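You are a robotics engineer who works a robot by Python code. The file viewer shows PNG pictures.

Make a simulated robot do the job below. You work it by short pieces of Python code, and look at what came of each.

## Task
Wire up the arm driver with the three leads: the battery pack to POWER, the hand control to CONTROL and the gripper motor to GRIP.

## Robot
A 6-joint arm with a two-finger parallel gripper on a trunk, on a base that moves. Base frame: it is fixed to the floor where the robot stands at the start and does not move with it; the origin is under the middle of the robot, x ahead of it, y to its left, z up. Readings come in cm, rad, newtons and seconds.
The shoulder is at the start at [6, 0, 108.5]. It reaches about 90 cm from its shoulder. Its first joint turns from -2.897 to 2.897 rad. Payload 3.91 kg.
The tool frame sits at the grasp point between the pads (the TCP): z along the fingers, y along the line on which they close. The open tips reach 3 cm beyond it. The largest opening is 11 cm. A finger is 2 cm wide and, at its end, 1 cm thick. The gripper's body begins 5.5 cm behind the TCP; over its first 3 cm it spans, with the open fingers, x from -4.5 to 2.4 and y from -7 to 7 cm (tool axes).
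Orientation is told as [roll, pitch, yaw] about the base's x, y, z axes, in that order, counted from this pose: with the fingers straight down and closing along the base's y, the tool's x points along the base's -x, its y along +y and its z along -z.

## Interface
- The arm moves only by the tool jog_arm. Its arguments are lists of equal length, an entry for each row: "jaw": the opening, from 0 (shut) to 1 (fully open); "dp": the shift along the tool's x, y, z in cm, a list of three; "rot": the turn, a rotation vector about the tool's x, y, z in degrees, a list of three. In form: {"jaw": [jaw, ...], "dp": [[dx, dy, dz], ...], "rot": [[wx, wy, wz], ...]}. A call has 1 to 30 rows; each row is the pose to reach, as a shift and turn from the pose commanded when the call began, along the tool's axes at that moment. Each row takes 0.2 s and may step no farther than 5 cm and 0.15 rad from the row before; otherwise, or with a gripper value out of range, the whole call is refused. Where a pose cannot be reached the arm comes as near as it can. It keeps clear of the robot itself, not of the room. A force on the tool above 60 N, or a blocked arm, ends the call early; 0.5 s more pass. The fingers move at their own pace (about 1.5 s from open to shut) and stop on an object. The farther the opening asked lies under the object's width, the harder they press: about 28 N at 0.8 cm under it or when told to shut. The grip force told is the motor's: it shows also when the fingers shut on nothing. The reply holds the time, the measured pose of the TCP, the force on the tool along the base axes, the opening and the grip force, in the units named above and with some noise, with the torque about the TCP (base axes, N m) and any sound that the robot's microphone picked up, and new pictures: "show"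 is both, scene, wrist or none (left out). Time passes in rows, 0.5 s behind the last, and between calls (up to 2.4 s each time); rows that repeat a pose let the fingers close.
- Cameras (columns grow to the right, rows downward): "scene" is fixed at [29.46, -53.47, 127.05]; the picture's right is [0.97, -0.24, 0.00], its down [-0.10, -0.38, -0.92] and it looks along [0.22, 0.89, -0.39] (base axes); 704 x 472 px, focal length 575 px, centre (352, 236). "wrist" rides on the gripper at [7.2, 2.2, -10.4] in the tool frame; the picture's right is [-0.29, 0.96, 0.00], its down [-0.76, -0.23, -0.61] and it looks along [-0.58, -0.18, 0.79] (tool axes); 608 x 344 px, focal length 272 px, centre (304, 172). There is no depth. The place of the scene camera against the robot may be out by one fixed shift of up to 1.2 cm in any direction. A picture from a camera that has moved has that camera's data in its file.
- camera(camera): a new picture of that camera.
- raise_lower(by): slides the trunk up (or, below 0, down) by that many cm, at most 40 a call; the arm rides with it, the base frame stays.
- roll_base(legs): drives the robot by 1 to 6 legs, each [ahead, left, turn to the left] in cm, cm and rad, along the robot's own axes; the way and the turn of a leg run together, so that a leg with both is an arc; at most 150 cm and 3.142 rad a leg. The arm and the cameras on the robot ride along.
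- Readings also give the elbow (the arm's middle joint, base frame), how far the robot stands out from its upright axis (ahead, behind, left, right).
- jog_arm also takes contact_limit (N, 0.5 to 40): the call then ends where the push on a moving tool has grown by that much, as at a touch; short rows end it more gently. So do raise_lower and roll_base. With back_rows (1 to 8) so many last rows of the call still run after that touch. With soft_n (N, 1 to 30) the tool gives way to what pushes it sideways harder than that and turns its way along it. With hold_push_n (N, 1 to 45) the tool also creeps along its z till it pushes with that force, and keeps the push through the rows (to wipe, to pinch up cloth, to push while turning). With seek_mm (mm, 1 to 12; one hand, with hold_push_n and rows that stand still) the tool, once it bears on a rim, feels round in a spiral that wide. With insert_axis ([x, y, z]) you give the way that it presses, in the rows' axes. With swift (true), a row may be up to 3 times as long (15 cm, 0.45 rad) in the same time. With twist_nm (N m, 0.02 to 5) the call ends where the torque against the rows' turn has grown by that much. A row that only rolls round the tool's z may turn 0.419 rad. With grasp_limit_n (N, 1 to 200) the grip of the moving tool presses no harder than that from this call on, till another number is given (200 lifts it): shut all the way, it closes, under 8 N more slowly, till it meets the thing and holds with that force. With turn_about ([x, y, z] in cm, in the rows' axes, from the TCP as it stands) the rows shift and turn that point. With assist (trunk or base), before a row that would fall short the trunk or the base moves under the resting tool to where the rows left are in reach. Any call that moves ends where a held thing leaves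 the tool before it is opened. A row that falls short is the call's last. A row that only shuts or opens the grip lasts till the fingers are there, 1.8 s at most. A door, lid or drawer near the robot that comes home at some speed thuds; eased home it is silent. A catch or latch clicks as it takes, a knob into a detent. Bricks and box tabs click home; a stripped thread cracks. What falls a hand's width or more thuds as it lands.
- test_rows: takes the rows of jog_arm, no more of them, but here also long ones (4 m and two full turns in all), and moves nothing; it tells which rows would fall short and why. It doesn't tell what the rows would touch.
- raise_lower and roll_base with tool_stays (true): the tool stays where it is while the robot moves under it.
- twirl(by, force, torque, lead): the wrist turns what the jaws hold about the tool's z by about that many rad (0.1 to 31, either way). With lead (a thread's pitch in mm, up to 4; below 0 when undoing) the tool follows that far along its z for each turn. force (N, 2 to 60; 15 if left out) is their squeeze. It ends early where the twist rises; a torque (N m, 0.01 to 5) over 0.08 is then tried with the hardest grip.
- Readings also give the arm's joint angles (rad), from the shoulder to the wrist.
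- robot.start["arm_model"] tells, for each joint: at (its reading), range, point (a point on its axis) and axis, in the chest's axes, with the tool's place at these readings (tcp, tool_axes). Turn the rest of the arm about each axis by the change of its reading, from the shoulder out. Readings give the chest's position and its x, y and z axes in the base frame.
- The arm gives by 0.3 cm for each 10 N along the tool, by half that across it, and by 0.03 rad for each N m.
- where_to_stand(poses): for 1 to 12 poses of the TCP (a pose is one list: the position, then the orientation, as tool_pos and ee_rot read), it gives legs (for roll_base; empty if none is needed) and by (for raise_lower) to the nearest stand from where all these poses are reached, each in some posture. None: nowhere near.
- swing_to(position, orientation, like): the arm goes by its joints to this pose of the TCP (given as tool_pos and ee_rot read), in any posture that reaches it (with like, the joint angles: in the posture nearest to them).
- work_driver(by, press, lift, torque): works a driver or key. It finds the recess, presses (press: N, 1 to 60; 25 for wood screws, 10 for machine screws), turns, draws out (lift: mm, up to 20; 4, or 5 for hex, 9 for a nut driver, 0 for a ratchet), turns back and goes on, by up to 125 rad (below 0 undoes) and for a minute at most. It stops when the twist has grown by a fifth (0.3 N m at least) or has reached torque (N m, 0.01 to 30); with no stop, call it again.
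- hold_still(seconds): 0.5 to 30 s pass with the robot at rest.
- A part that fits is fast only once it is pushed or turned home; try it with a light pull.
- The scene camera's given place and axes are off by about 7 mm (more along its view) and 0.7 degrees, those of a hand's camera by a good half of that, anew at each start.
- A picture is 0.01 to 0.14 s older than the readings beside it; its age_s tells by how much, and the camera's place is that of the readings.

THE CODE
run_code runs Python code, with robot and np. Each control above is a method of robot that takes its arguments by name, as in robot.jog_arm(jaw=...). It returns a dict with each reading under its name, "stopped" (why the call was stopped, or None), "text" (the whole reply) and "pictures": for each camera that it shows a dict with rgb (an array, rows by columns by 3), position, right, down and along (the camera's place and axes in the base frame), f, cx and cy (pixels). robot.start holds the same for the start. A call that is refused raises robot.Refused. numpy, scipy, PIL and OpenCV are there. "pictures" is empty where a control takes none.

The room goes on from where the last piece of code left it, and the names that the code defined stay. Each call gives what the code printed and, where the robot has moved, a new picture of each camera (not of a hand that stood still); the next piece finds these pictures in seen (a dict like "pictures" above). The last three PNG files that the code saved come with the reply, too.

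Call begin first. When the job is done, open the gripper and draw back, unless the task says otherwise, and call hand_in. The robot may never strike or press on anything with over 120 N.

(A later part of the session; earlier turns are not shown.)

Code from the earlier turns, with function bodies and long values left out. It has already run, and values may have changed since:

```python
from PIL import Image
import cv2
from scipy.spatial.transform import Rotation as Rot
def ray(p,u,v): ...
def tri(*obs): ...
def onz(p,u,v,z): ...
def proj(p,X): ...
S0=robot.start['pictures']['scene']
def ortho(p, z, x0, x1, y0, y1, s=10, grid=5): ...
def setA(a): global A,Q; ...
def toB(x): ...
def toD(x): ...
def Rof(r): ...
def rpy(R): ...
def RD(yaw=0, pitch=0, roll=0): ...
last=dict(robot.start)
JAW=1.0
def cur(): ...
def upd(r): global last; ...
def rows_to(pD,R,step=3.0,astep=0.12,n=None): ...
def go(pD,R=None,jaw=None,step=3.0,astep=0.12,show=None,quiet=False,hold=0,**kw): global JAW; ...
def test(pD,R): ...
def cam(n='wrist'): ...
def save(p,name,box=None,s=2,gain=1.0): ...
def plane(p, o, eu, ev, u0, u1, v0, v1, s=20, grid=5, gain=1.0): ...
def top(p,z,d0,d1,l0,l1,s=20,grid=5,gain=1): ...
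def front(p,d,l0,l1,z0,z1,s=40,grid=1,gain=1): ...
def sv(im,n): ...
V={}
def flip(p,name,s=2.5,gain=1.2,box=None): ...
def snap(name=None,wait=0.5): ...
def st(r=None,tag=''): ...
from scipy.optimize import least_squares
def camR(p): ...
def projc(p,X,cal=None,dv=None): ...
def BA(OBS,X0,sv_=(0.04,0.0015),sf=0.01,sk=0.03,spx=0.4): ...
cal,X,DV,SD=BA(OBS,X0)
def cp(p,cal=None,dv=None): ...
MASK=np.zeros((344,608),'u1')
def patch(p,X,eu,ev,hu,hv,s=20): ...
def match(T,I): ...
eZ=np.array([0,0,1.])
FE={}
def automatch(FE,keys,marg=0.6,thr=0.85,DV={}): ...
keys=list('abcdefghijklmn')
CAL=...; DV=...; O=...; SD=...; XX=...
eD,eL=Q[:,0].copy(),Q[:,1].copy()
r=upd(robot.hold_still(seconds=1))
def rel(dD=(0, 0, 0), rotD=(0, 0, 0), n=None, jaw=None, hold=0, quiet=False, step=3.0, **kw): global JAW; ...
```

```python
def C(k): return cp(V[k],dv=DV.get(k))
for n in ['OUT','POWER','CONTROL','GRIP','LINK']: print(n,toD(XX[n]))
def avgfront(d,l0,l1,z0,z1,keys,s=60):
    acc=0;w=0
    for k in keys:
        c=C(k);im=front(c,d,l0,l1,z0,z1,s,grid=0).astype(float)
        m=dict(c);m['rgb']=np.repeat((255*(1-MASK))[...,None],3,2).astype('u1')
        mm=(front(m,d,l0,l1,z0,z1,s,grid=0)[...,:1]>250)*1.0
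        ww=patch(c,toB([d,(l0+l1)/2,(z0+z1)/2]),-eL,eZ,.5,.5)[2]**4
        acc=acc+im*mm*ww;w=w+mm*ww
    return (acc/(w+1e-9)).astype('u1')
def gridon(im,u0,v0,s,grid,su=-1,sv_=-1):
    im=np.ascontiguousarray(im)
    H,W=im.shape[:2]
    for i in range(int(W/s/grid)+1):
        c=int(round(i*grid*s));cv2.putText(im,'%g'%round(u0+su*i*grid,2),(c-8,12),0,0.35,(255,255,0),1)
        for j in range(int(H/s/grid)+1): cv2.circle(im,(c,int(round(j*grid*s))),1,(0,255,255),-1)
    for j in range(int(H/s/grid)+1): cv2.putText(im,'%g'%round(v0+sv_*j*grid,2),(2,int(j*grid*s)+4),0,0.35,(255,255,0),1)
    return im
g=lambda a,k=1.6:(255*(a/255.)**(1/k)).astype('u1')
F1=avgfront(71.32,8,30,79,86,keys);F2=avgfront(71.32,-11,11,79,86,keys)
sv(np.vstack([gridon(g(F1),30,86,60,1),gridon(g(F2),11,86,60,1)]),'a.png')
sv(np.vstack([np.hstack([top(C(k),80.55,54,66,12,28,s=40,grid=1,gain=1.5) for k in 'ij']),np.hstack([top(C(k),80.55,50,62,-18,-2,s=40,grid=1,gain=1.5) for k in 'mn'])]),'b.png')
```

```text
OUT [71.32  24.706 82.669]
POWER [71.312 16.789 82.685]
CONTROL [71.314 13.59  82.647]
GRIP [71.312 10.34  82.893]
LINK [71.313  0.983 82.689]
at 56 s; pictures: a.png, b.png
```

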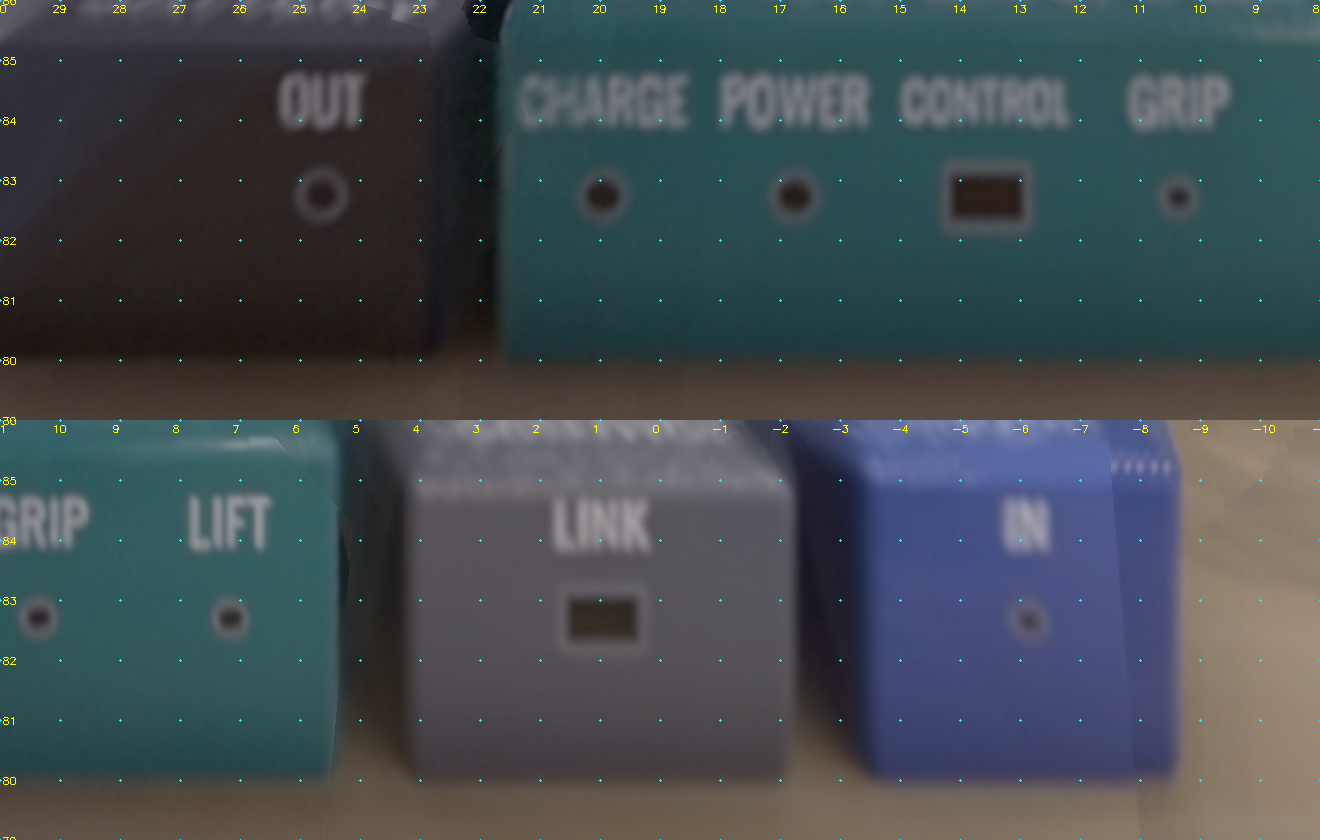

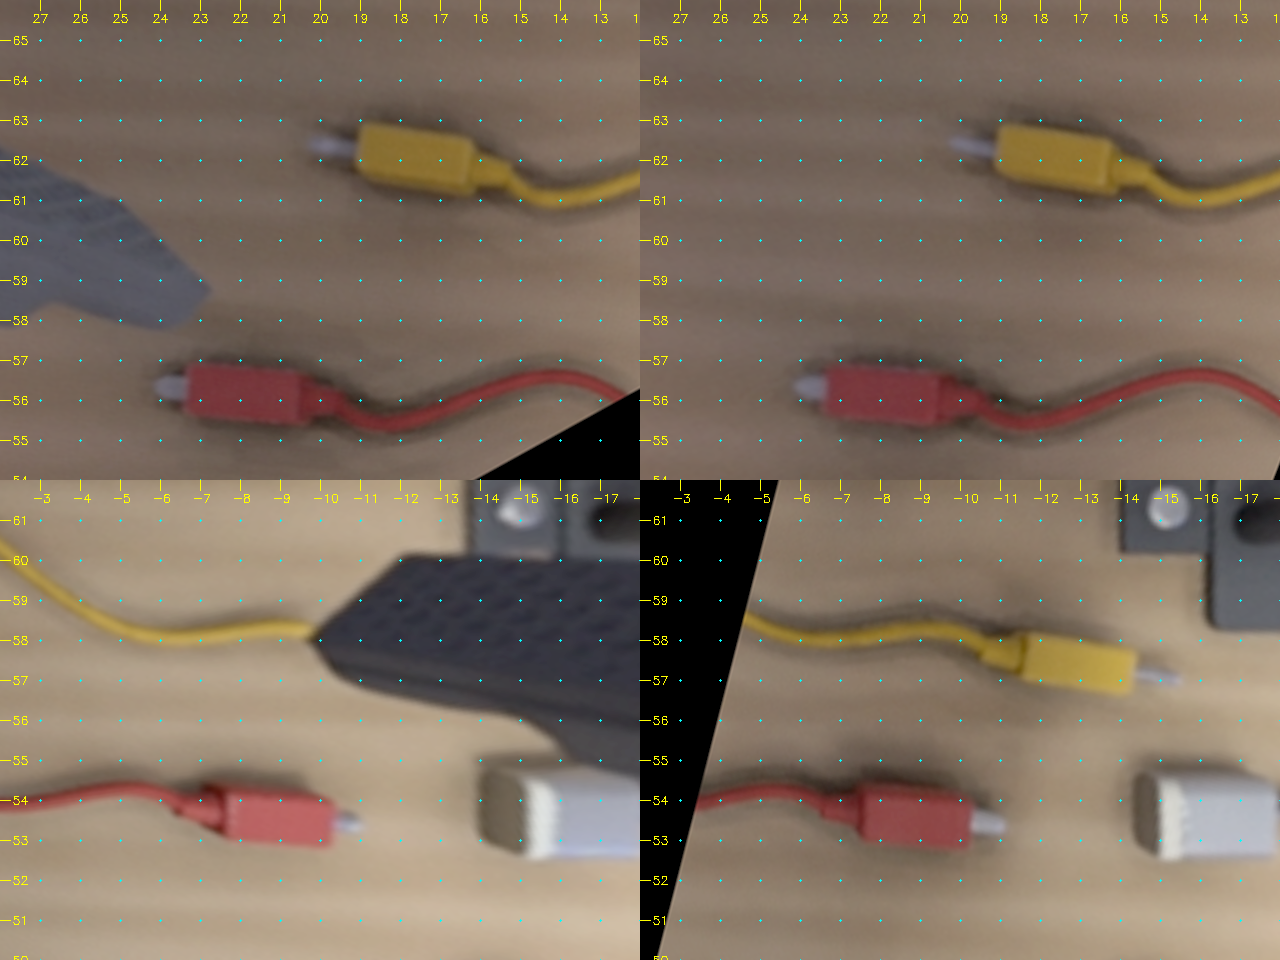

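```python
SOCK=dict(OUT=(24.64,82.74),POWER=(16.75,82.73),CONTROL=(13.54,82.71),GRIP=(10.35,82.70),LINK=(0.95,82.68),IN=(-6.12,82.67)); DF=71.32
# back wall plane view from several pictures: the room corner
ims=[front(C(k),84.5,20,45,78,105,s=14,grid=5,gain=1.8) for k in 'afb']+[front(S0,84.5,20,45,78,105,s=14,grid=5,gain=1.5)]
sv(np.hstack(ims),'a.png')
sv(np.hstack([top(C(k),80,38,86,15,45,s=14,grid=5,gain=1.7) for k in 'ijk']),'b.png')
S=seen['scene'];save(S,'c.png',box=(170,100,330,300),s=5,gain=1.4)
```

```text
at 56 s; pictures: a.png, b.png, c.png
```

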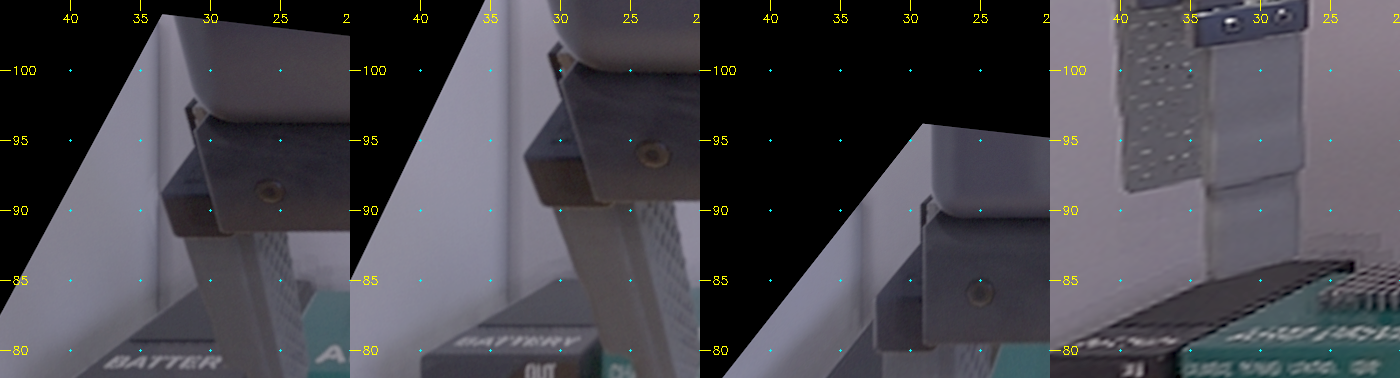

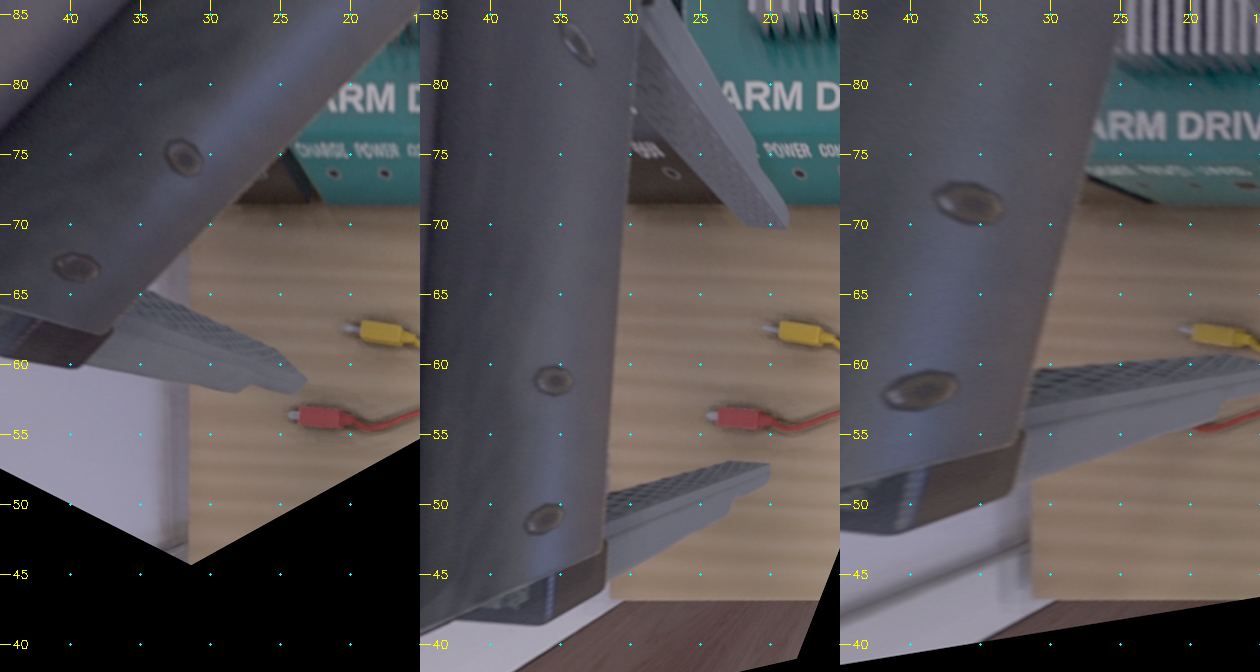

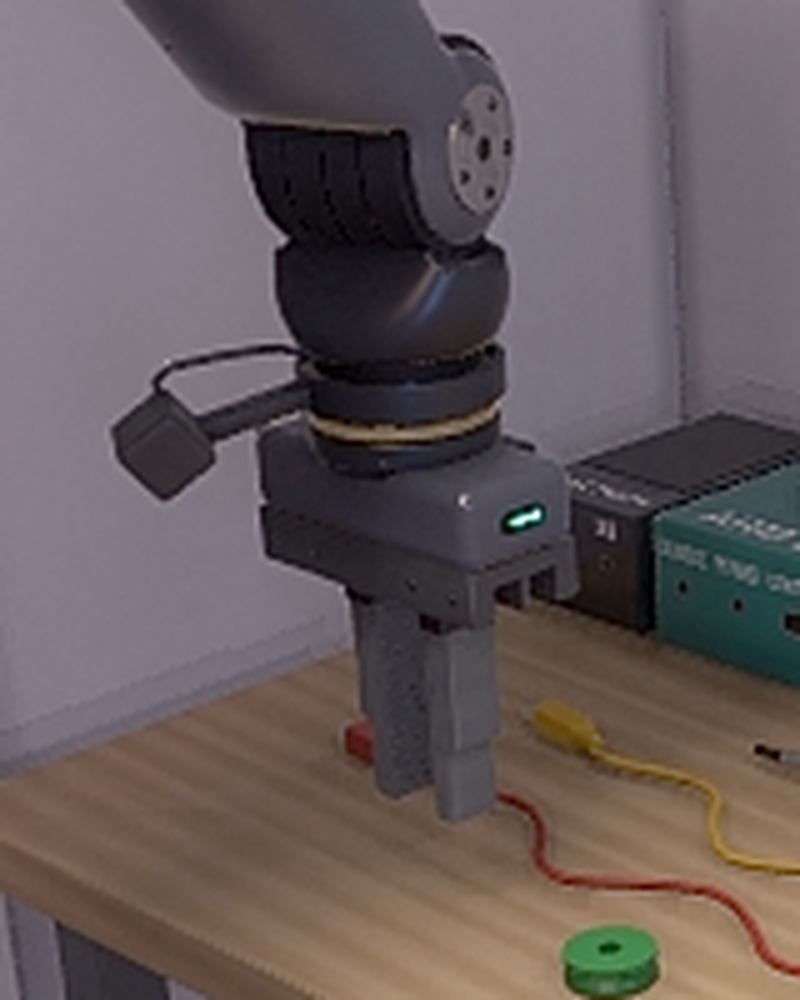

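```python
go([50,8,97],RD(0,0),jaw=1.0)
test([69,24.6,85.2],RD(0,0))
b=toB([9,-2,0])
r=upd(robot.roll_base(legs=[[float(b[0]),float(b[1]),0.0]]));print(r['text']);st(r)
test([69,24.6,85.2],RD(0,0))
```

```text
D [49.866  7.84  96.98 ] rpy [ 0.5 -0.2 -0.5] F [-0.6 -0.3  0.3] mF None T [ 0.01 -0.01  0.02] op 10.83 ff 0.9 stop None
every row is in reach
time: 58.6
tool_pos: [45.14, 37.95, 96.98]
ee_rot: [0.005, -0.004, 0.593]
ft_force: [0.6, 0.3, 0.4]
torque: [0.02, 0.0, 0.02]
opening: 11.0
finger_force: 0.0
joint angles: [-0.843, 0.663, 0.0, 1.513, 0.007, 0.96, 0.244]
elbow: [27.9, 18.56, 138.98]
trunk travel left (down, up): [-52.5, 6.5]
robot x, y, heading: [8.51, 3.75, 0.002]
stands out: [42.4, 29.6, 41.0, 29.6]
chest position: [8.58, 3.51, 108.63]
chest axes: [[1.0, -0.0001, -0.0006], [0.0001, 1.0, -0.0013], [0.0006, 0.0013, 1.0]]
 D [58.695  5.716 96.98 ] rpy [ 0.3 -0.2 -0.5] F [ 0.7 -0.1  0.4] mF None T [ 0.02 -0.01  0.02] op 11.0 ff 0.0 stop None
every row is in reach
at 59 s; pictures: scene, wrist
```

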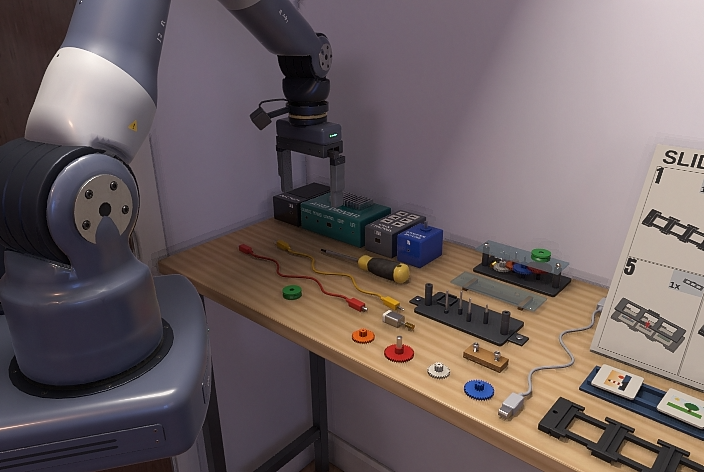

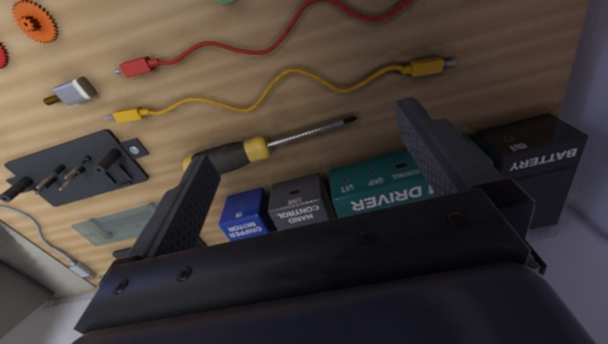

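```python
CMDp,CMDR=cur();NAVG=1
def fuse(r,reset=False):
    global CMDp,CMDR,NAVG
    p,R=np.array(r['tool_pos'],float),Rof(r['ee_rot'])
    F=np.linalg.norm(r['ft_force'])
    if reset or r['stopped']: CMDp,CMDR,NAVG=p,R,1;return
    if F>3.0: return
    if np.linalg.norm(p-CMDp)>0.45: print('   (off by',toD(p-CMDp),')');CMDp,CMDR,NAVG=p,R,1;return
    NAVG=min(NAVG+1,6);CMDp=CMDp+(p-CMDp)/NAVG
    CMDR=Rot.from_rotvec(Rot.from_matrix(R@CMDR.T).as_rotvec()/NAVG).as_matrix()@CMDR
def path(poses,jaw=None,quiet=False,**kw):
    # poses: list of (desk pos,R), one a row
    global CMDp,CMDR,JAW,NAVG
    if jaw is not None: JAW=jaw
    for i in range(0,len(poses),30):
        ch=poses[i:i+30]
        dp=[(CMDR.T@(toB(p)-CMDp)).tolist() for p,R in ch];rot=[np.degrees(Rot.from_matrix(CMDR.T@R).as_rotvec()).tolist() for p,R in ch]
        r=upd(robot.jog_arm(jaw=[JAW]*len(ch),dp=dp,rot=rot,**kw))
        if np.linalg.norm(dp[-1])>8: NAVG=min(NAVG,2)
        CMDp,CMDR=toB(ch[-1][0]),ch[-1][1];fuse(r)
        if r['stopped']: break
    if not quiet: st(r)
    return r
def seg(p0,Ra,p1,Rb,step=3.0,astep=0.12):
    p0=np.array(p0,float);p1=np.array(p1,float);rv=Rot.from_matrix(Rb@Ra.T).as_rotvec()
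    n=int(max(1,np.ceil(np.linalg.norm(p1-p0)/step),np.ceil(np.linalg.norm(rv)/astep)))
    return [(p0+(p1-p0)*(i+1)/n,Rot.from_rotvec(rv*(i+1)/n).as_matrix()@Ra) for i in range(n)]
def go(pD,R=None,jaw=None,step=3.0,astep=0.12,hold=0,quiet=False,**kw):
    R=CMDR if R is None else R
    ps=seg(toD(CMDp),CMDR,pD,R,step,astep);ps+=[ps[-1]]*hold
    return path(ps,jaw,quiet,**kw)
def via(wps,jaw=None,step=2.0,astep=0.1,**kw):
    ps=[];p,R=toD(CMDp),CMDR
    for q,S in wps:
        S=R if S is None else S
        ps+=seg(p,R,q,S,step,astep);p,R=q,S
    return path(ps,jaw,**kw)
def rel(dD=(0,0,0),**kw): return go(toD(CMDp)+np.array(dD,float),**kw)
def grip(j,**kw): return path([(toD(CMDp),CMDR)],jaw=j,**kw)
# camera in the tool frame
TC=np.mean([V[k]['tR'].T@(C(k)['position']-V[k]['tp']) for k in keys],0)
RC=Rot.from_matrix([V[k]['tR'].T@camR(C(k)) for k in keys]).mean().as_matrix()
print(TC,RC,np.std([V[k]['tR'].T@(C(k)['position']-V[k]['tp']) for k in keys],0))
go([55,-15,99],RD(0,0))
go([50,-37,92],RD(0,0));p=snap('g1')
go([47,-38.5,88],RD(0,-25),jaw=0.45);p2=snap('g2')
flip(p,'a.png',s=2.2);flip(p2,'b.png',s=2.2)
```

```text
[  7.757   2.469 -10.464] [[-0.297 -0.763 -0.574]
 [ 0.955 -0.242 -0.171]
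 [-0.008 -0.599  0.801]] [0.07  0.07  0.061]
 D [ 55.117 -14.926  98.93 ] rpy [0.1 0.2 0.2] F [-1.3  0.   0.7] mF None T [-0.02 -0.01  0.04] op 11.0 ff 0.0 stop None
 D [ 50.156 -37.033  91.91 ] rpy [ 0.2 -0.1  0.1] F [-0.5 -0.2  0.4] mF None T [ 0.   -0.01  0.01] op 11.0 ff 0.0 stop None
 D [ 46.888 -38.452  87.89 ] rpy [ -0.2 -25.2   0.1] F [-0.3  0.2  0.1] mF None T [-0.03 -0.02  0.01] op 4.96 ff 0.1 stop None
at 66 s; pictures: scene, wrist, a.png, b.png
```

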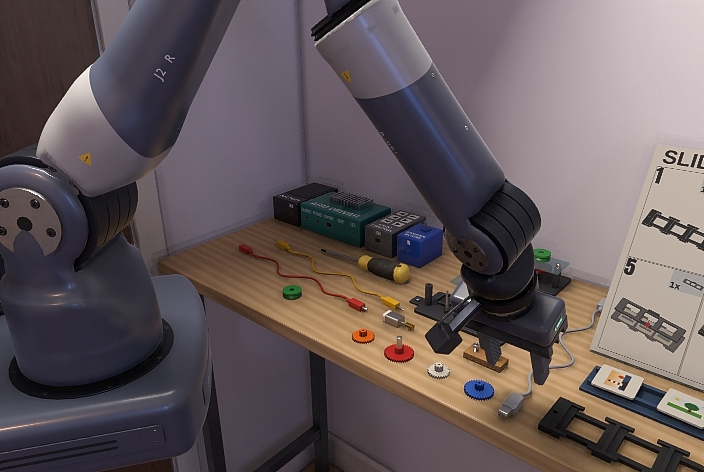

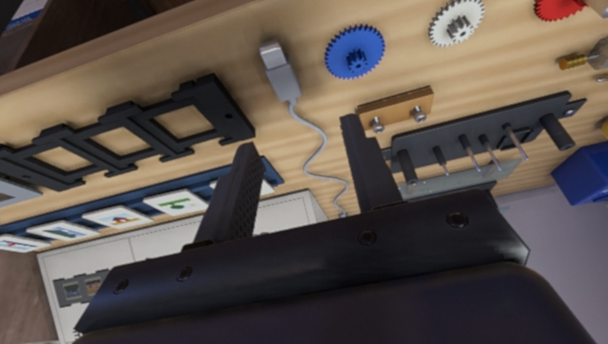

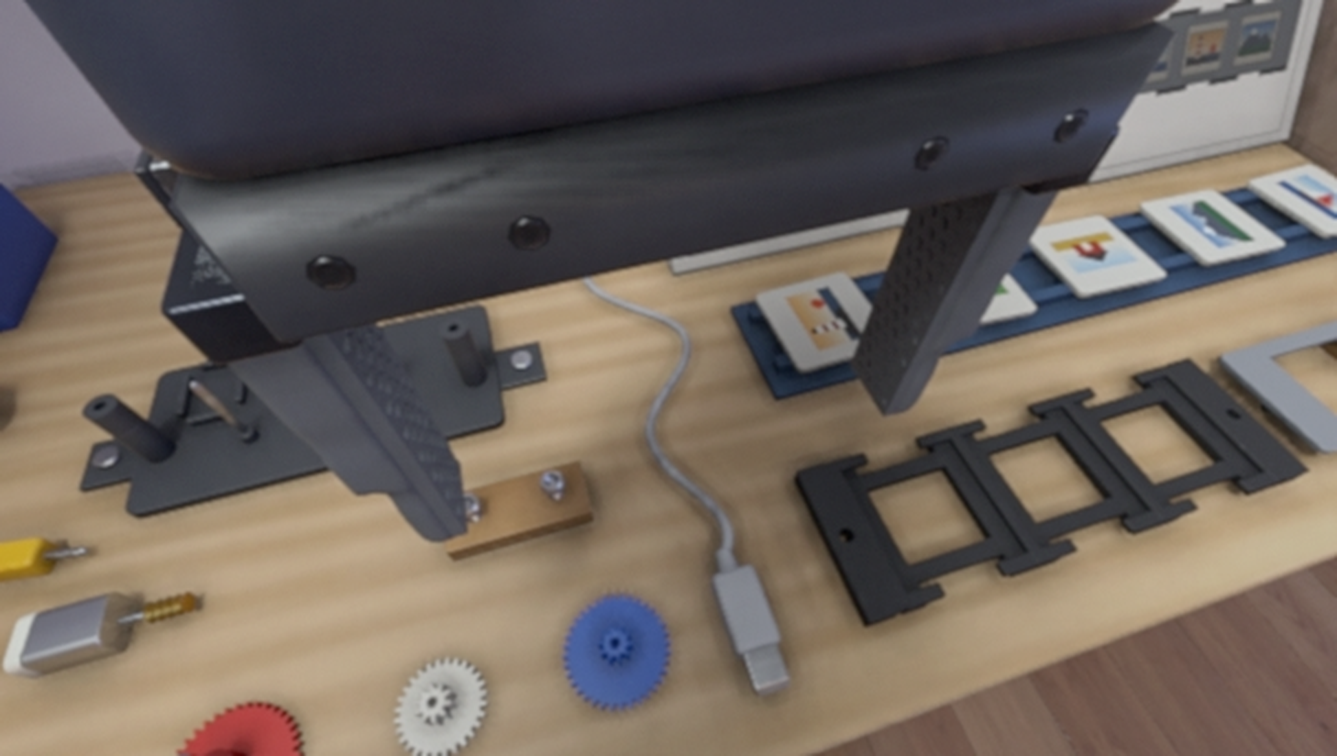

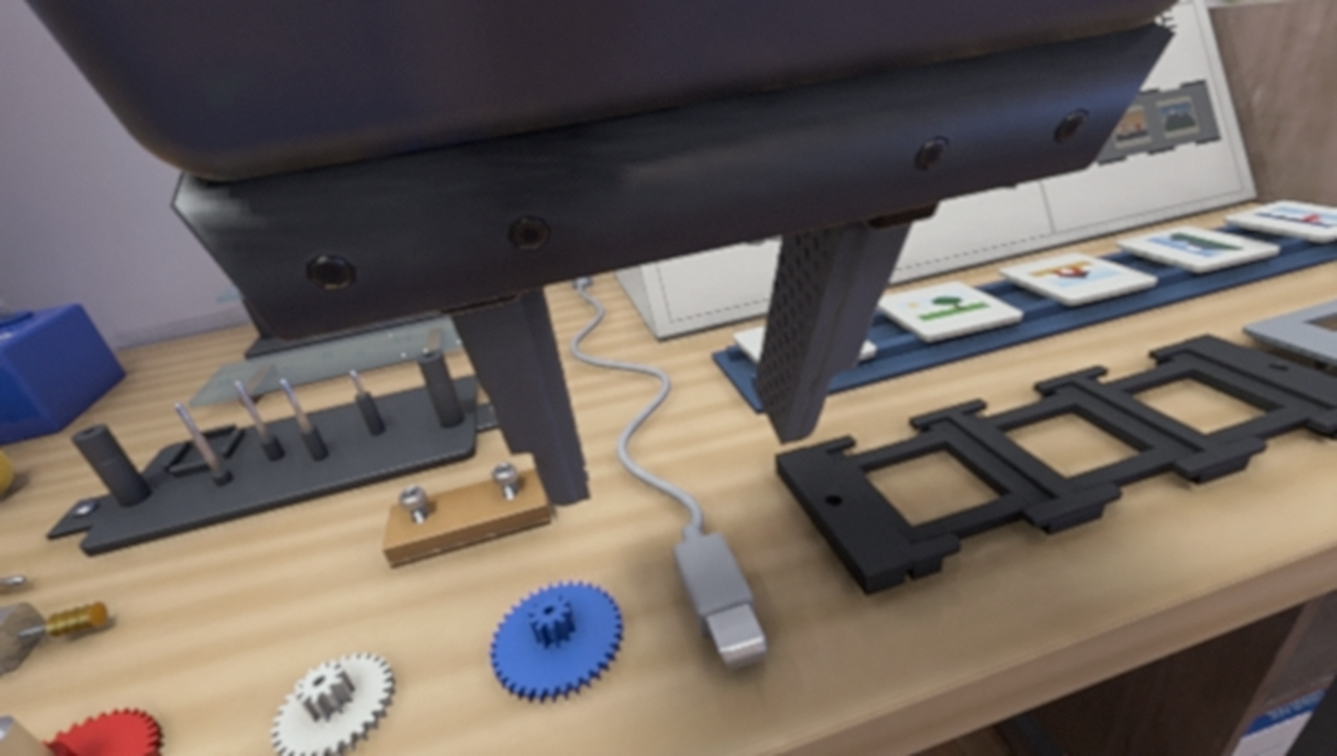

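```python
go([50,-36,94],RD(0,0),jaw=1.0)
go([62,-34,102],RD(0,-5));p3=snap('g3')
sv(np.hstack([top(C('g1'),80.5,42,84,-50,-26,s=24,grid=2),top(C('g3'),80.3,42,84,-50,-26,s=24,grid=2)]),'a.png')
sv(np.hstack([top(C(k),81.0,43,52,-43,-35,s=70,grid=1) for k in ['g1','g2']]),'b.png')
```

```text
D [ 50.    -36.077  93.81 ] rpy [-0.1  0.1 -0.1] F [0.3 0.6 0.6] mF None T [ 0.    0.04 -0.01] op 10.98 ff 0.2 stop None
 D [ 62.134 -33.991 102.03 ] rpy [ 0.2 -4.6 -0.2] F [-0.4 -0.6 -0.8] mF None T [ 0.02 -0.01  0.03] op 10.98 ff 0.1 stop None
at 69 s; pictures: scene, wrist, a.png, b.png
```

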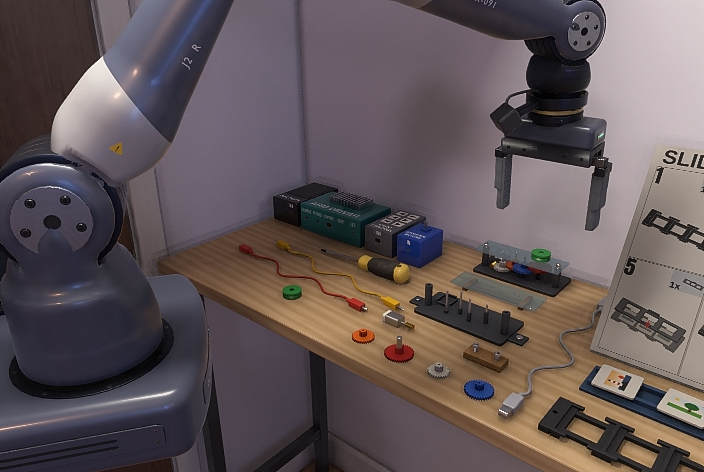

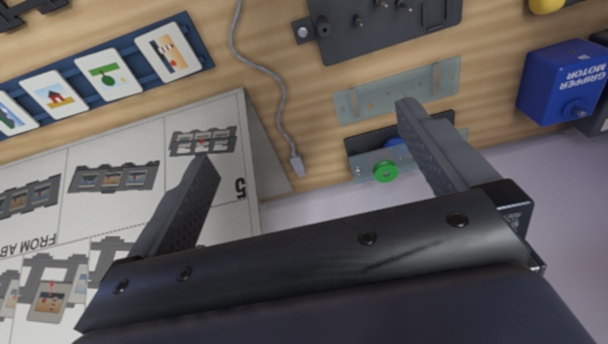

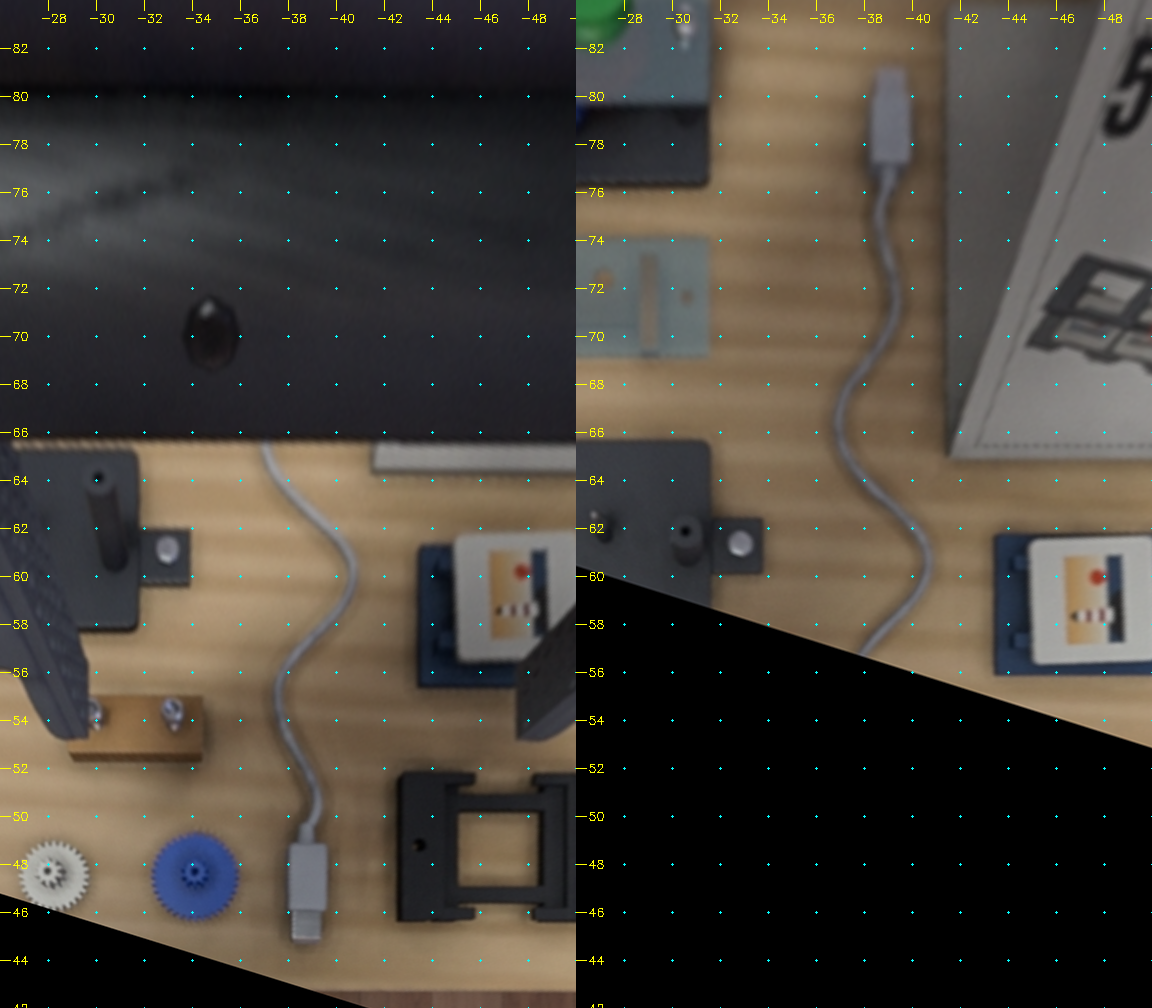

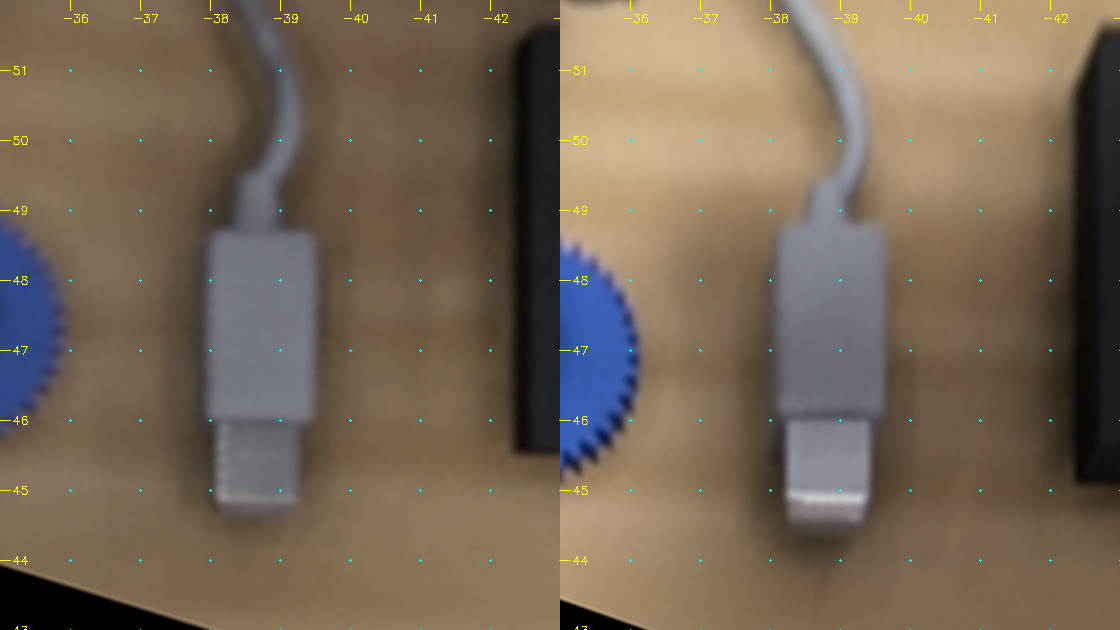

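```python
from scipy.spatial import ConvexHull
from scipy.special import erf
DIM=dict(red=[2.65,1.3,1.2],yellow=[2.65,1.2,1.1],grey=[2.65,1.6,1.15])
PIN=dict(red=(0.95,.275,.275),yellow=(1.35,.175,.175),grey=(1.25,.6,.35))
def projN(p,X):
    d=np.asarray(X,float)-p['position'];a=d@p['along']
    return np.stack([p['cx']+p['f']*(d@p['right'])/a,p['cy']+p['f']*(d@p['down'])/a],-1)
def boxpts(x0,x1,hw,hh): return np.array([[x,y,z] for x in(x0,x1) for y in(-hw,hw) for z in(-hh,hh)])
def cylpts(x0,x1,r): return np.array([[x,r*np.cos(a),r*np.sin(a)] for x in(x0,x1) for a in np.arange(12)*np.pi/6])
def plugR(yaw,pitch=0,roll=0): return Rot.from_euler('xyz',[roll,pitch,yaw],degrees=True).as_matrix()
def W_(pts,c,R): return (pts@R.T+c)@Q.T
def sdf(poly,U):
    h=ConvexHull(poly);return (U@h.equations[:,:2].T+h.equations[:,2]).max(-1)
def chroma(rgb,col):
    a=rgb.astype(float);s=a.sum(-1)+20
    if col=='red': return (a[...,0]-a[...,1])/s
    if col=='yellow': return (a[...,1]-a[...,2])/s
    return (a[...,2]-a[...,0])/s
def fingers(p):
    out=[];h=p['op']/2
    for s in(1,-1):
        for (z0,z1,t) in((-5.5,0.9,1.6),(0,3.0,1.0)):
            P=np.array([[x,s*(h+y),z] for x in(-1,1) for y in(0,t) for z in(z0,z1)])
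            out.append(projN(p,p['position']+(P-TC)@RC@camR(p).T))
    return out
BODY=np.array([(0,344),(70,335),(98,262),(478,184),(540,250),(600,344)],float)
def occl(p,U,m=2.5):
    return np.min([sdf(f,U) for f in fingers(p)+[BODY]],0)<m
def fitplug(ps,col,c0,yaw0,dims=False,free=(),name=None,pr=(0,0)):
    # c: centre of the housing (desk frame)
    D0=np.array(DIM[col],float);c0=np.array(list(c0)+([80+D0[2]/2] if len(c0)==2 else []),float)
    def unpack(x):
        D=x[6:9] if dims else D0
        z=x[3] if 'z' in free else (80+D[2]/2 if 'zfix' not in free else c0[2])
        return np.array([x[0],x[1],z]),plugR(x[2],x[4] if 'pitch' in free else pr[0],x[5] if 'roll' in free else pr[1]),D
    x=np.array([c0[0],c0[1],yaw0,c0[2],pr[0],pr[1],*D0])
    for it,sig in enumerate([2.5,1.3,1.0,1.0]):
        c,R,D=unpack(x);dat=[]
        for p in ps:
            poly=projN(p,W_(boxpts(-D[0]/2,D[0]/2,D[1]/2,D[2]/2),c,R))
            u0,v0=np.maximum(poly.min(0)-12,0).astype(int);u1,v1=np.minimum(poly.max(0)+12,[608,344]).astype(int)
            vv,uu=np.mgrid[v0:v1,u0:u1];U=np.stack([uu+.5,vv+.5],-1).reshape(-1,2)
            ch=chroma(p['rgb'],col)
            if sig>1.1: ch=cv2.GaussianBlur(ch,(0,0),np.sqrt(sig**2-1))
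            ch=ch[v0:v1,u0:u1].ravel();s=sdf(poly,U)
            k=(s<(9 if it==0 else 5))&~occl(p,U)&(sdf(projN(p,W_(cylpts(-D[0]/2-1.6,-D[0]/2-0.1,0.55),c,R)),U)>0)
            if col=='grey': k&=sdf(projN(p,W_(boxpts(D[0]/2+.5,D[0]/2+1.8,.9,.6),c,R)),U)>0
            dat.append((U[k],ch[k]))
        def f(x):
            c,R,D=unpack(x);r=[]
            for p,(U,ch) in zip(ps,dat):
                s=sdf(projN(p,W_(boxpts(-D[0]/2,D[0]/2,D[1]/2,D[2]/2),c,R)),U)
                if col=='grey': s=np.minimum(s,sdf(projN(p,W_(boxpts(0,D[0]/2+1.2,.6,.35),c,R)),U))
                m=0.5-0.5*erf(s/sig/1.414);M=np.stack([m,1-m],1)
                k=np.linalg.lstsq(M,ch,rcond=None)[0];r.append((M@k-ch)/ch.std())
            return np.concatenate(r+[0.01*(x-x_0)])
        x_0=x.copy();s=least_squares(f,x,diff_step=None,x_scale=[1,1,20,1,20,20,1,1,1]);x=s.x
    c,R,D=unpack(x)
    print(col,'c',c,'yaw %.1f'%x[2],'pr',x[4:6].round(1) if free else '','dims',D if dims else '','res %.2f'%s.fun.std())
    if name: sv(np.hstack([overlay(p,col,c,R,D) for p in ps]),name)
    return c,x[2]
def overlay(p,col,c,R,D=None,half=45,s=6,gain=1.4,extra=()):
    D=DIM[col] if D is None else D
    m=projN(p,toB(c));u0,v0=int(m[0]-half),int(m[1]-half)
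    im=np.array(Image.fromarray(p['rgb']).crop((u0,v0,u0+2*half,v0+2*half)).resize((2*half*s,2*half*s),Image.BICUBIC));im=(255*(im/255.)**(1/gain)).astype('u1')
    L,a,b=PIN[col]
    polys=[projN(p,W_(boxpts(-D[0]/2,D[0]/2,D[1]/2,D[2]/2),c,R)),projN(p,W_(boxpts(D[0]/2,D[0]/2+L,a,b) if col=='grey' else cylpts(D[0]/2,D[0]/2+L,a),c,R)),projN(p,W_(cylpts(-D[0]/2-.85,-D[0]/2,.3),c,R))]+list(extra)
    for P in polys:
        P=P[ConvexHull(P).vertices];cv2.polylines(im,[((P-[u0,v0])*s*16).astype('i4')],True,(0,255,255),1,cv2.LINE_AA,4)
    return np.ascontiguousarray(im[::-1,::-1])
fitplug([C(k) for k in 'ijl'],'yellow',(62.05,17.6),82,dims=True,name='a.png')
fitplug([C(k) for k in 'ij'],'red',(56.1,21.9),88,dims=True,name='b.png')
fitplug([C(k) for k in 'lmn'],'red',(53.55,-8.9),-92,dims=True)
fitplug([C(k) for k in ['g1','g2']],'grey',(47.35,-38.8),180,dims=True,name='c.png')
```

```text
yellow c [61.99  17.467 80.531] yaw 81.4 pr  dims [2.614 1.16  1.062] res 0.22
red c [56.126 21.752 80.478] yaw 85.0 pr  dims [2.612 1.281 0.956] res 0.16
red c [53.576 -8.812 80.393] yaw -95.9 pr  dims [2.688 1.255 0.785] res 0.24
grey c [ 47.37  -38.833  80.536] yaw 179.1 pr  dims [2.663 1.515 1.071] res 0.28
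at 69 s; pictures: a.png, b.png, c.png
```

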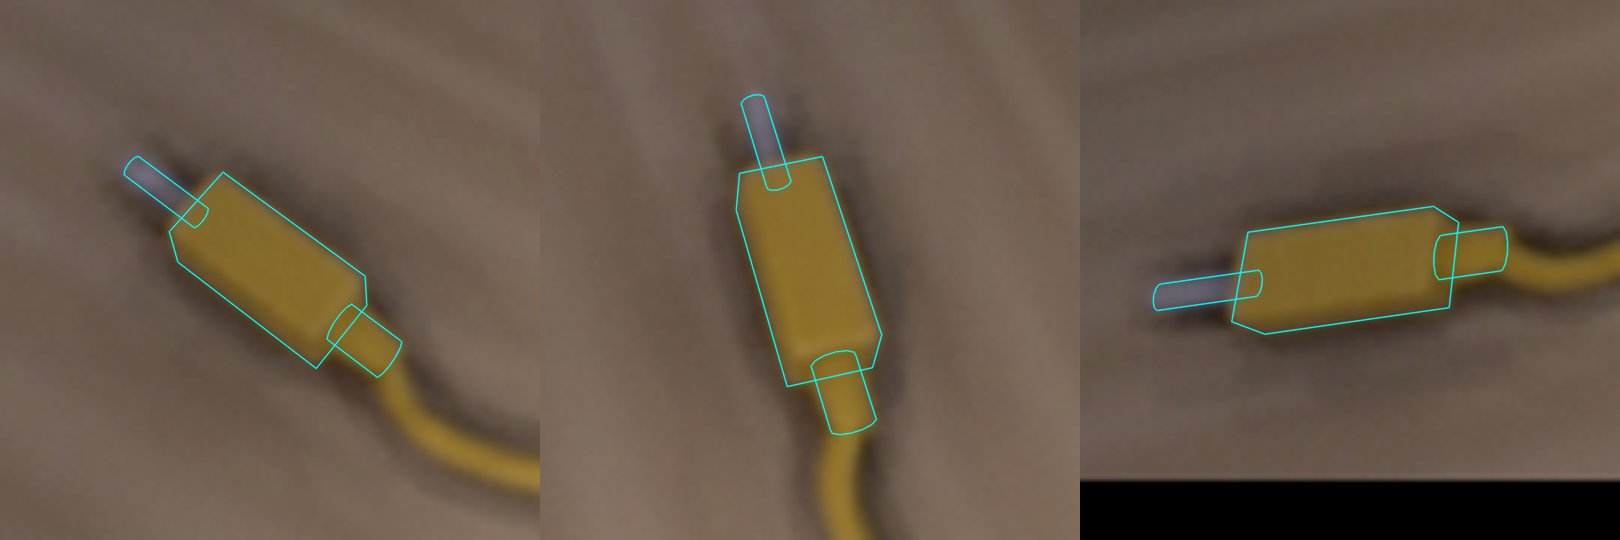

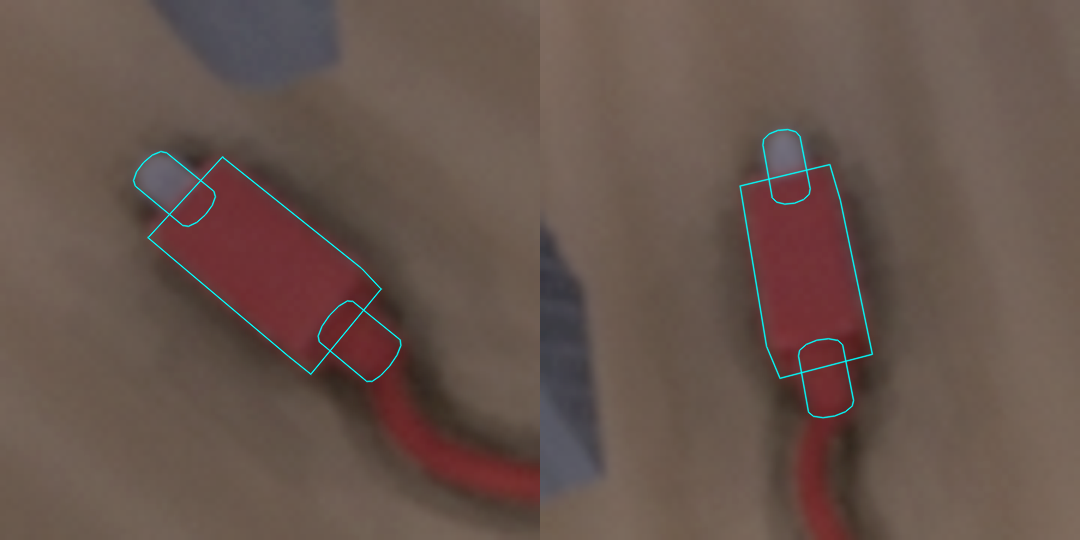

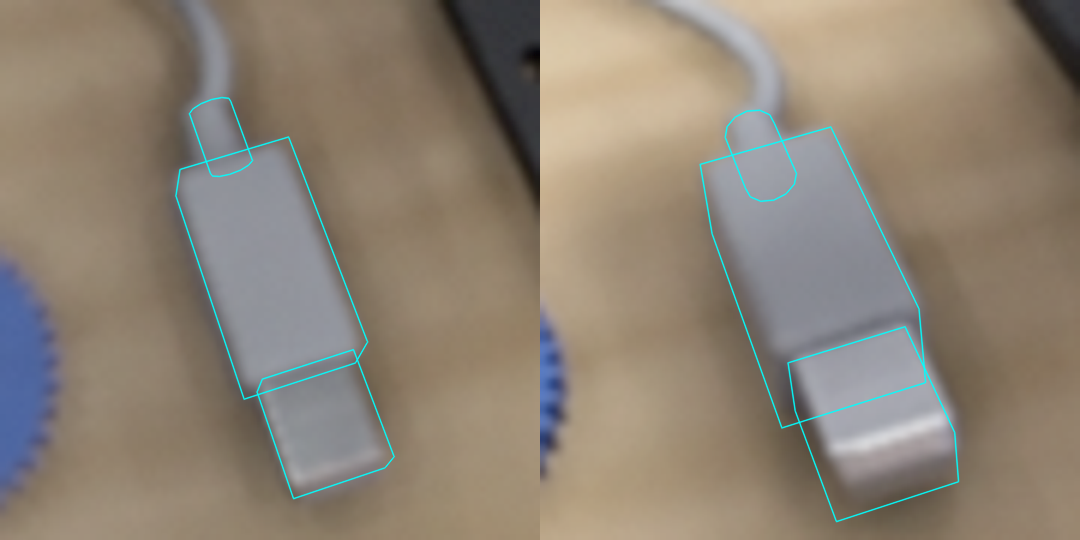

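```python
def mkmask(p,extra=None):
    M=np.zeros((344,608),'u1')
    for f in fingers(p)+[BODY]:
        cv2.fillConvexPoly(M,f[ConvexHull(f).vertices].round().astype('i4'),1)
    if extra is not None: M|=extra.astype('u1')
    return cv2.dilate(M,np.ones((5,5),'u1'))
MASK0=MASK.copy()
REF={}
for n,(Xf,eu,ev,hu,hv) in FE.items():
    if n not in XX or n in('y1','y2','y3','r1','sdt'): continue
    P={k:patch(C(k),Xf,eu,ev,hu,hv) for k in keys}
    ok=[k for k in keys if P[k][1] and P[k][2]>3.5 and any(o[0]==k and o[1]==n for o in O)]
    REF[n]=sum(P[k][0]/P[k][0].std()*P[k][2]**4 for k in ok).astype('f4');REF[n]=REF[n]/REF[n].std()*20
def localize(p,extra=None,skip=(),verbose=True):
    # returns the corrected picture and the shift of the camera (desk axes) against its reading
    global MASK
    c=cp(p);MASK=mkmask(c,extra);obs=[]
    for n,T in REF.items():
        Xf,eu,ev,hu,hv=FE[n]
        if n in skip: continue
        _,ok,dens=patch(c,Xf,eu,ev,hu,hv)
        if not ok or dens<3.5: continue
        I=patch(c,Xf,eu,ev,hu+.5+1e-6,hv+.5+1e-6)[0]
        if I is None: continue
        m,dx,dy=match(T,I)
        if m>0.85: obs.append((n,Xf,proj(c,Xf+eu*dx/20+ev*dy/20)))
    MASK=MASK0
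    if len(obs)<3: print('too few',len(obs));return c,np.zeros(3)
    Xs=np.array([o[1] for o in obs]);U=np.array([o[2] for o in obs])
    s=least_squares(lambda x:np.concatenate([((projc(p,Xs,CAL,x)-U)/0.25).ravel(),x[:3]/0.12,x[3:]/0.002]),np.zeros(6),loss='soft_l1',x_scale=[1,1,1,.02,.02,.02])
    q=cp(p,dv=s.x);sh=toD(q['position']-c['position'])
    q['Rt']=camR(q)@RC.T;q['pt']=q['position']-q['Rt']@TC
    tip=toD(q['pt']+q['Rt']@[0,0,2.5]);tipc=toD(CMDp+CMDR@[0,0,2.5])
    q['err']=tip-tipc
    if verbose: print('loc n',len(obs),'rms %.2f'%(s.fun[:2*len(obs)].std()*.25),'cam shift',sh,'tip-cmd',tip-tipc,'rot-cmd',np.degrees(toD(Rot.from_matrix(q['Rt']@CMDR.T).as_rotvec())).round(2))
    return q,sh
via([([58,-20,102],RD(0,0)),([62,10,96],RD(0,0))],step=3)
go([66,13,92],RD(0,-10));p=snap('q1');q,_=localize(p)
go([58,16,92],RD(0,-25));p=snap('q2');q2,_=localize(p)
test([55,17,88.5],RD(0,-50))
```

```text
D [62.064 10.002 95.86 ] rpy [-0.1 -0.3 -0.3] F [-0.4  0.5 -0.2] mF None T [ 0.01 -0.01  0.02] op 10.98 ff 0.0 stop None
 D [66.05  12.942 92.01 ] rpy [ 0.1 -9.9  0.2] F [-0.   0.5  0.4] mF None T [-0.02 -0.01 -0.02] op 10.98 ff 0.0 stop None
loc n 16 rms 0.07 cam shift [ 0.02  -0.027 -0.118] tip-cmd [ 0.011 -0.01  -0.045] rot-cmd [-0.08  0.12  0.12]
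 D [57.916 16.237 91.99 ] rpy [ -0.2 -24.9   0.2] F [0.1 0.7 0.6] mF None T [0.   0.   0.01] op 10.98 ff 0.1 stop None
loc n 13 rms 0.05 cam shift [ 0.026 -0.061 -0.088] tip-cmd [-0.004 -0.031  0.026] rot-cmd [-0.15  0.03  0.14]
every row is in reach
at 77 s; pictures: scene, wrist
```

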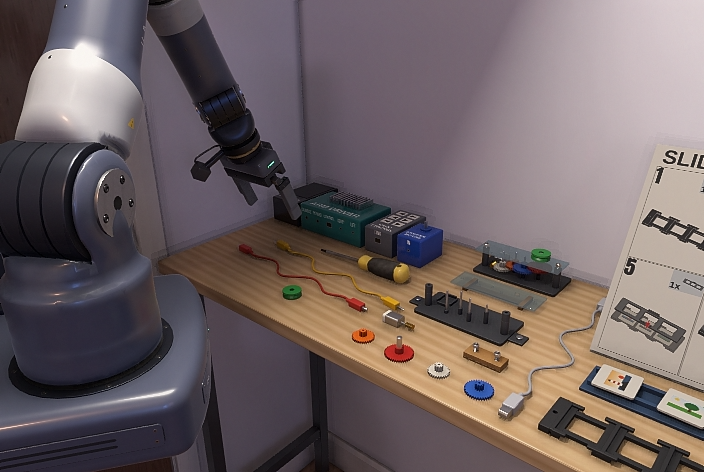

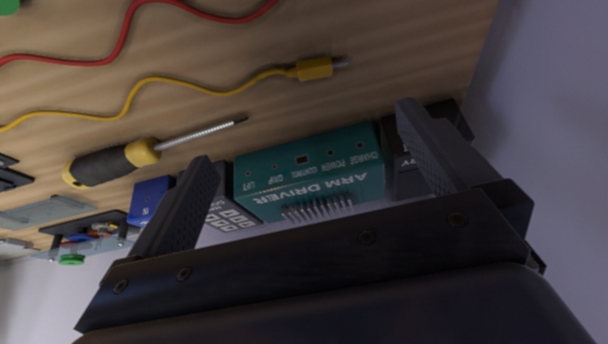

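```python
go([53.5,17.5,86],RD(0,-45));p=snap('q3');q3,_=localize(p)
print(last['joint angles'])
fitplug([C('i'),C('j'),q3],'red',(56.1,21.8),86,dims=True,name='a.png')
fitplug([C('i'),C('j'),q2,q3],'yellow',(62,17.5),82,dims=True)
sv(np.vstack([front(q3,56.2,17,26,79,83,s=120,grid=.5,gain=1.5),front(q3,62.1,13,22,79,83,s=120,grid=.5,gain=1.5)]),'b.png')
```

```text
D [53.526 17.458 85.98 ] rpy [  0.1 -45.   -0.1] F [-0.5  0.2  0.6] mF None T [ 0.01  0.01 -0.01] op 10.98 ff 0.2 stop None
loc n 9 rms 0.08 cam shift [-0.192 -0.122  0.049] tip-cmd [-0.025  0.006 -0.048] rot-cmd [-0.19 -0.22 -0.1 ]
[-1.342, 0.899, 0.0, 1.939, -2.114, 0.595, 2.77]
red c [56.095 21.745 80.403] yaw 85.8 pr  dims [2.692 1.352 0.806] res 0.32
yellow c [62.005 17.468 80.374] yaw 80.9 pr  dims [2.835 1.25  0.747] res 0.31
at 79 s; pictures: scene, wrist, a.png, b.png
```

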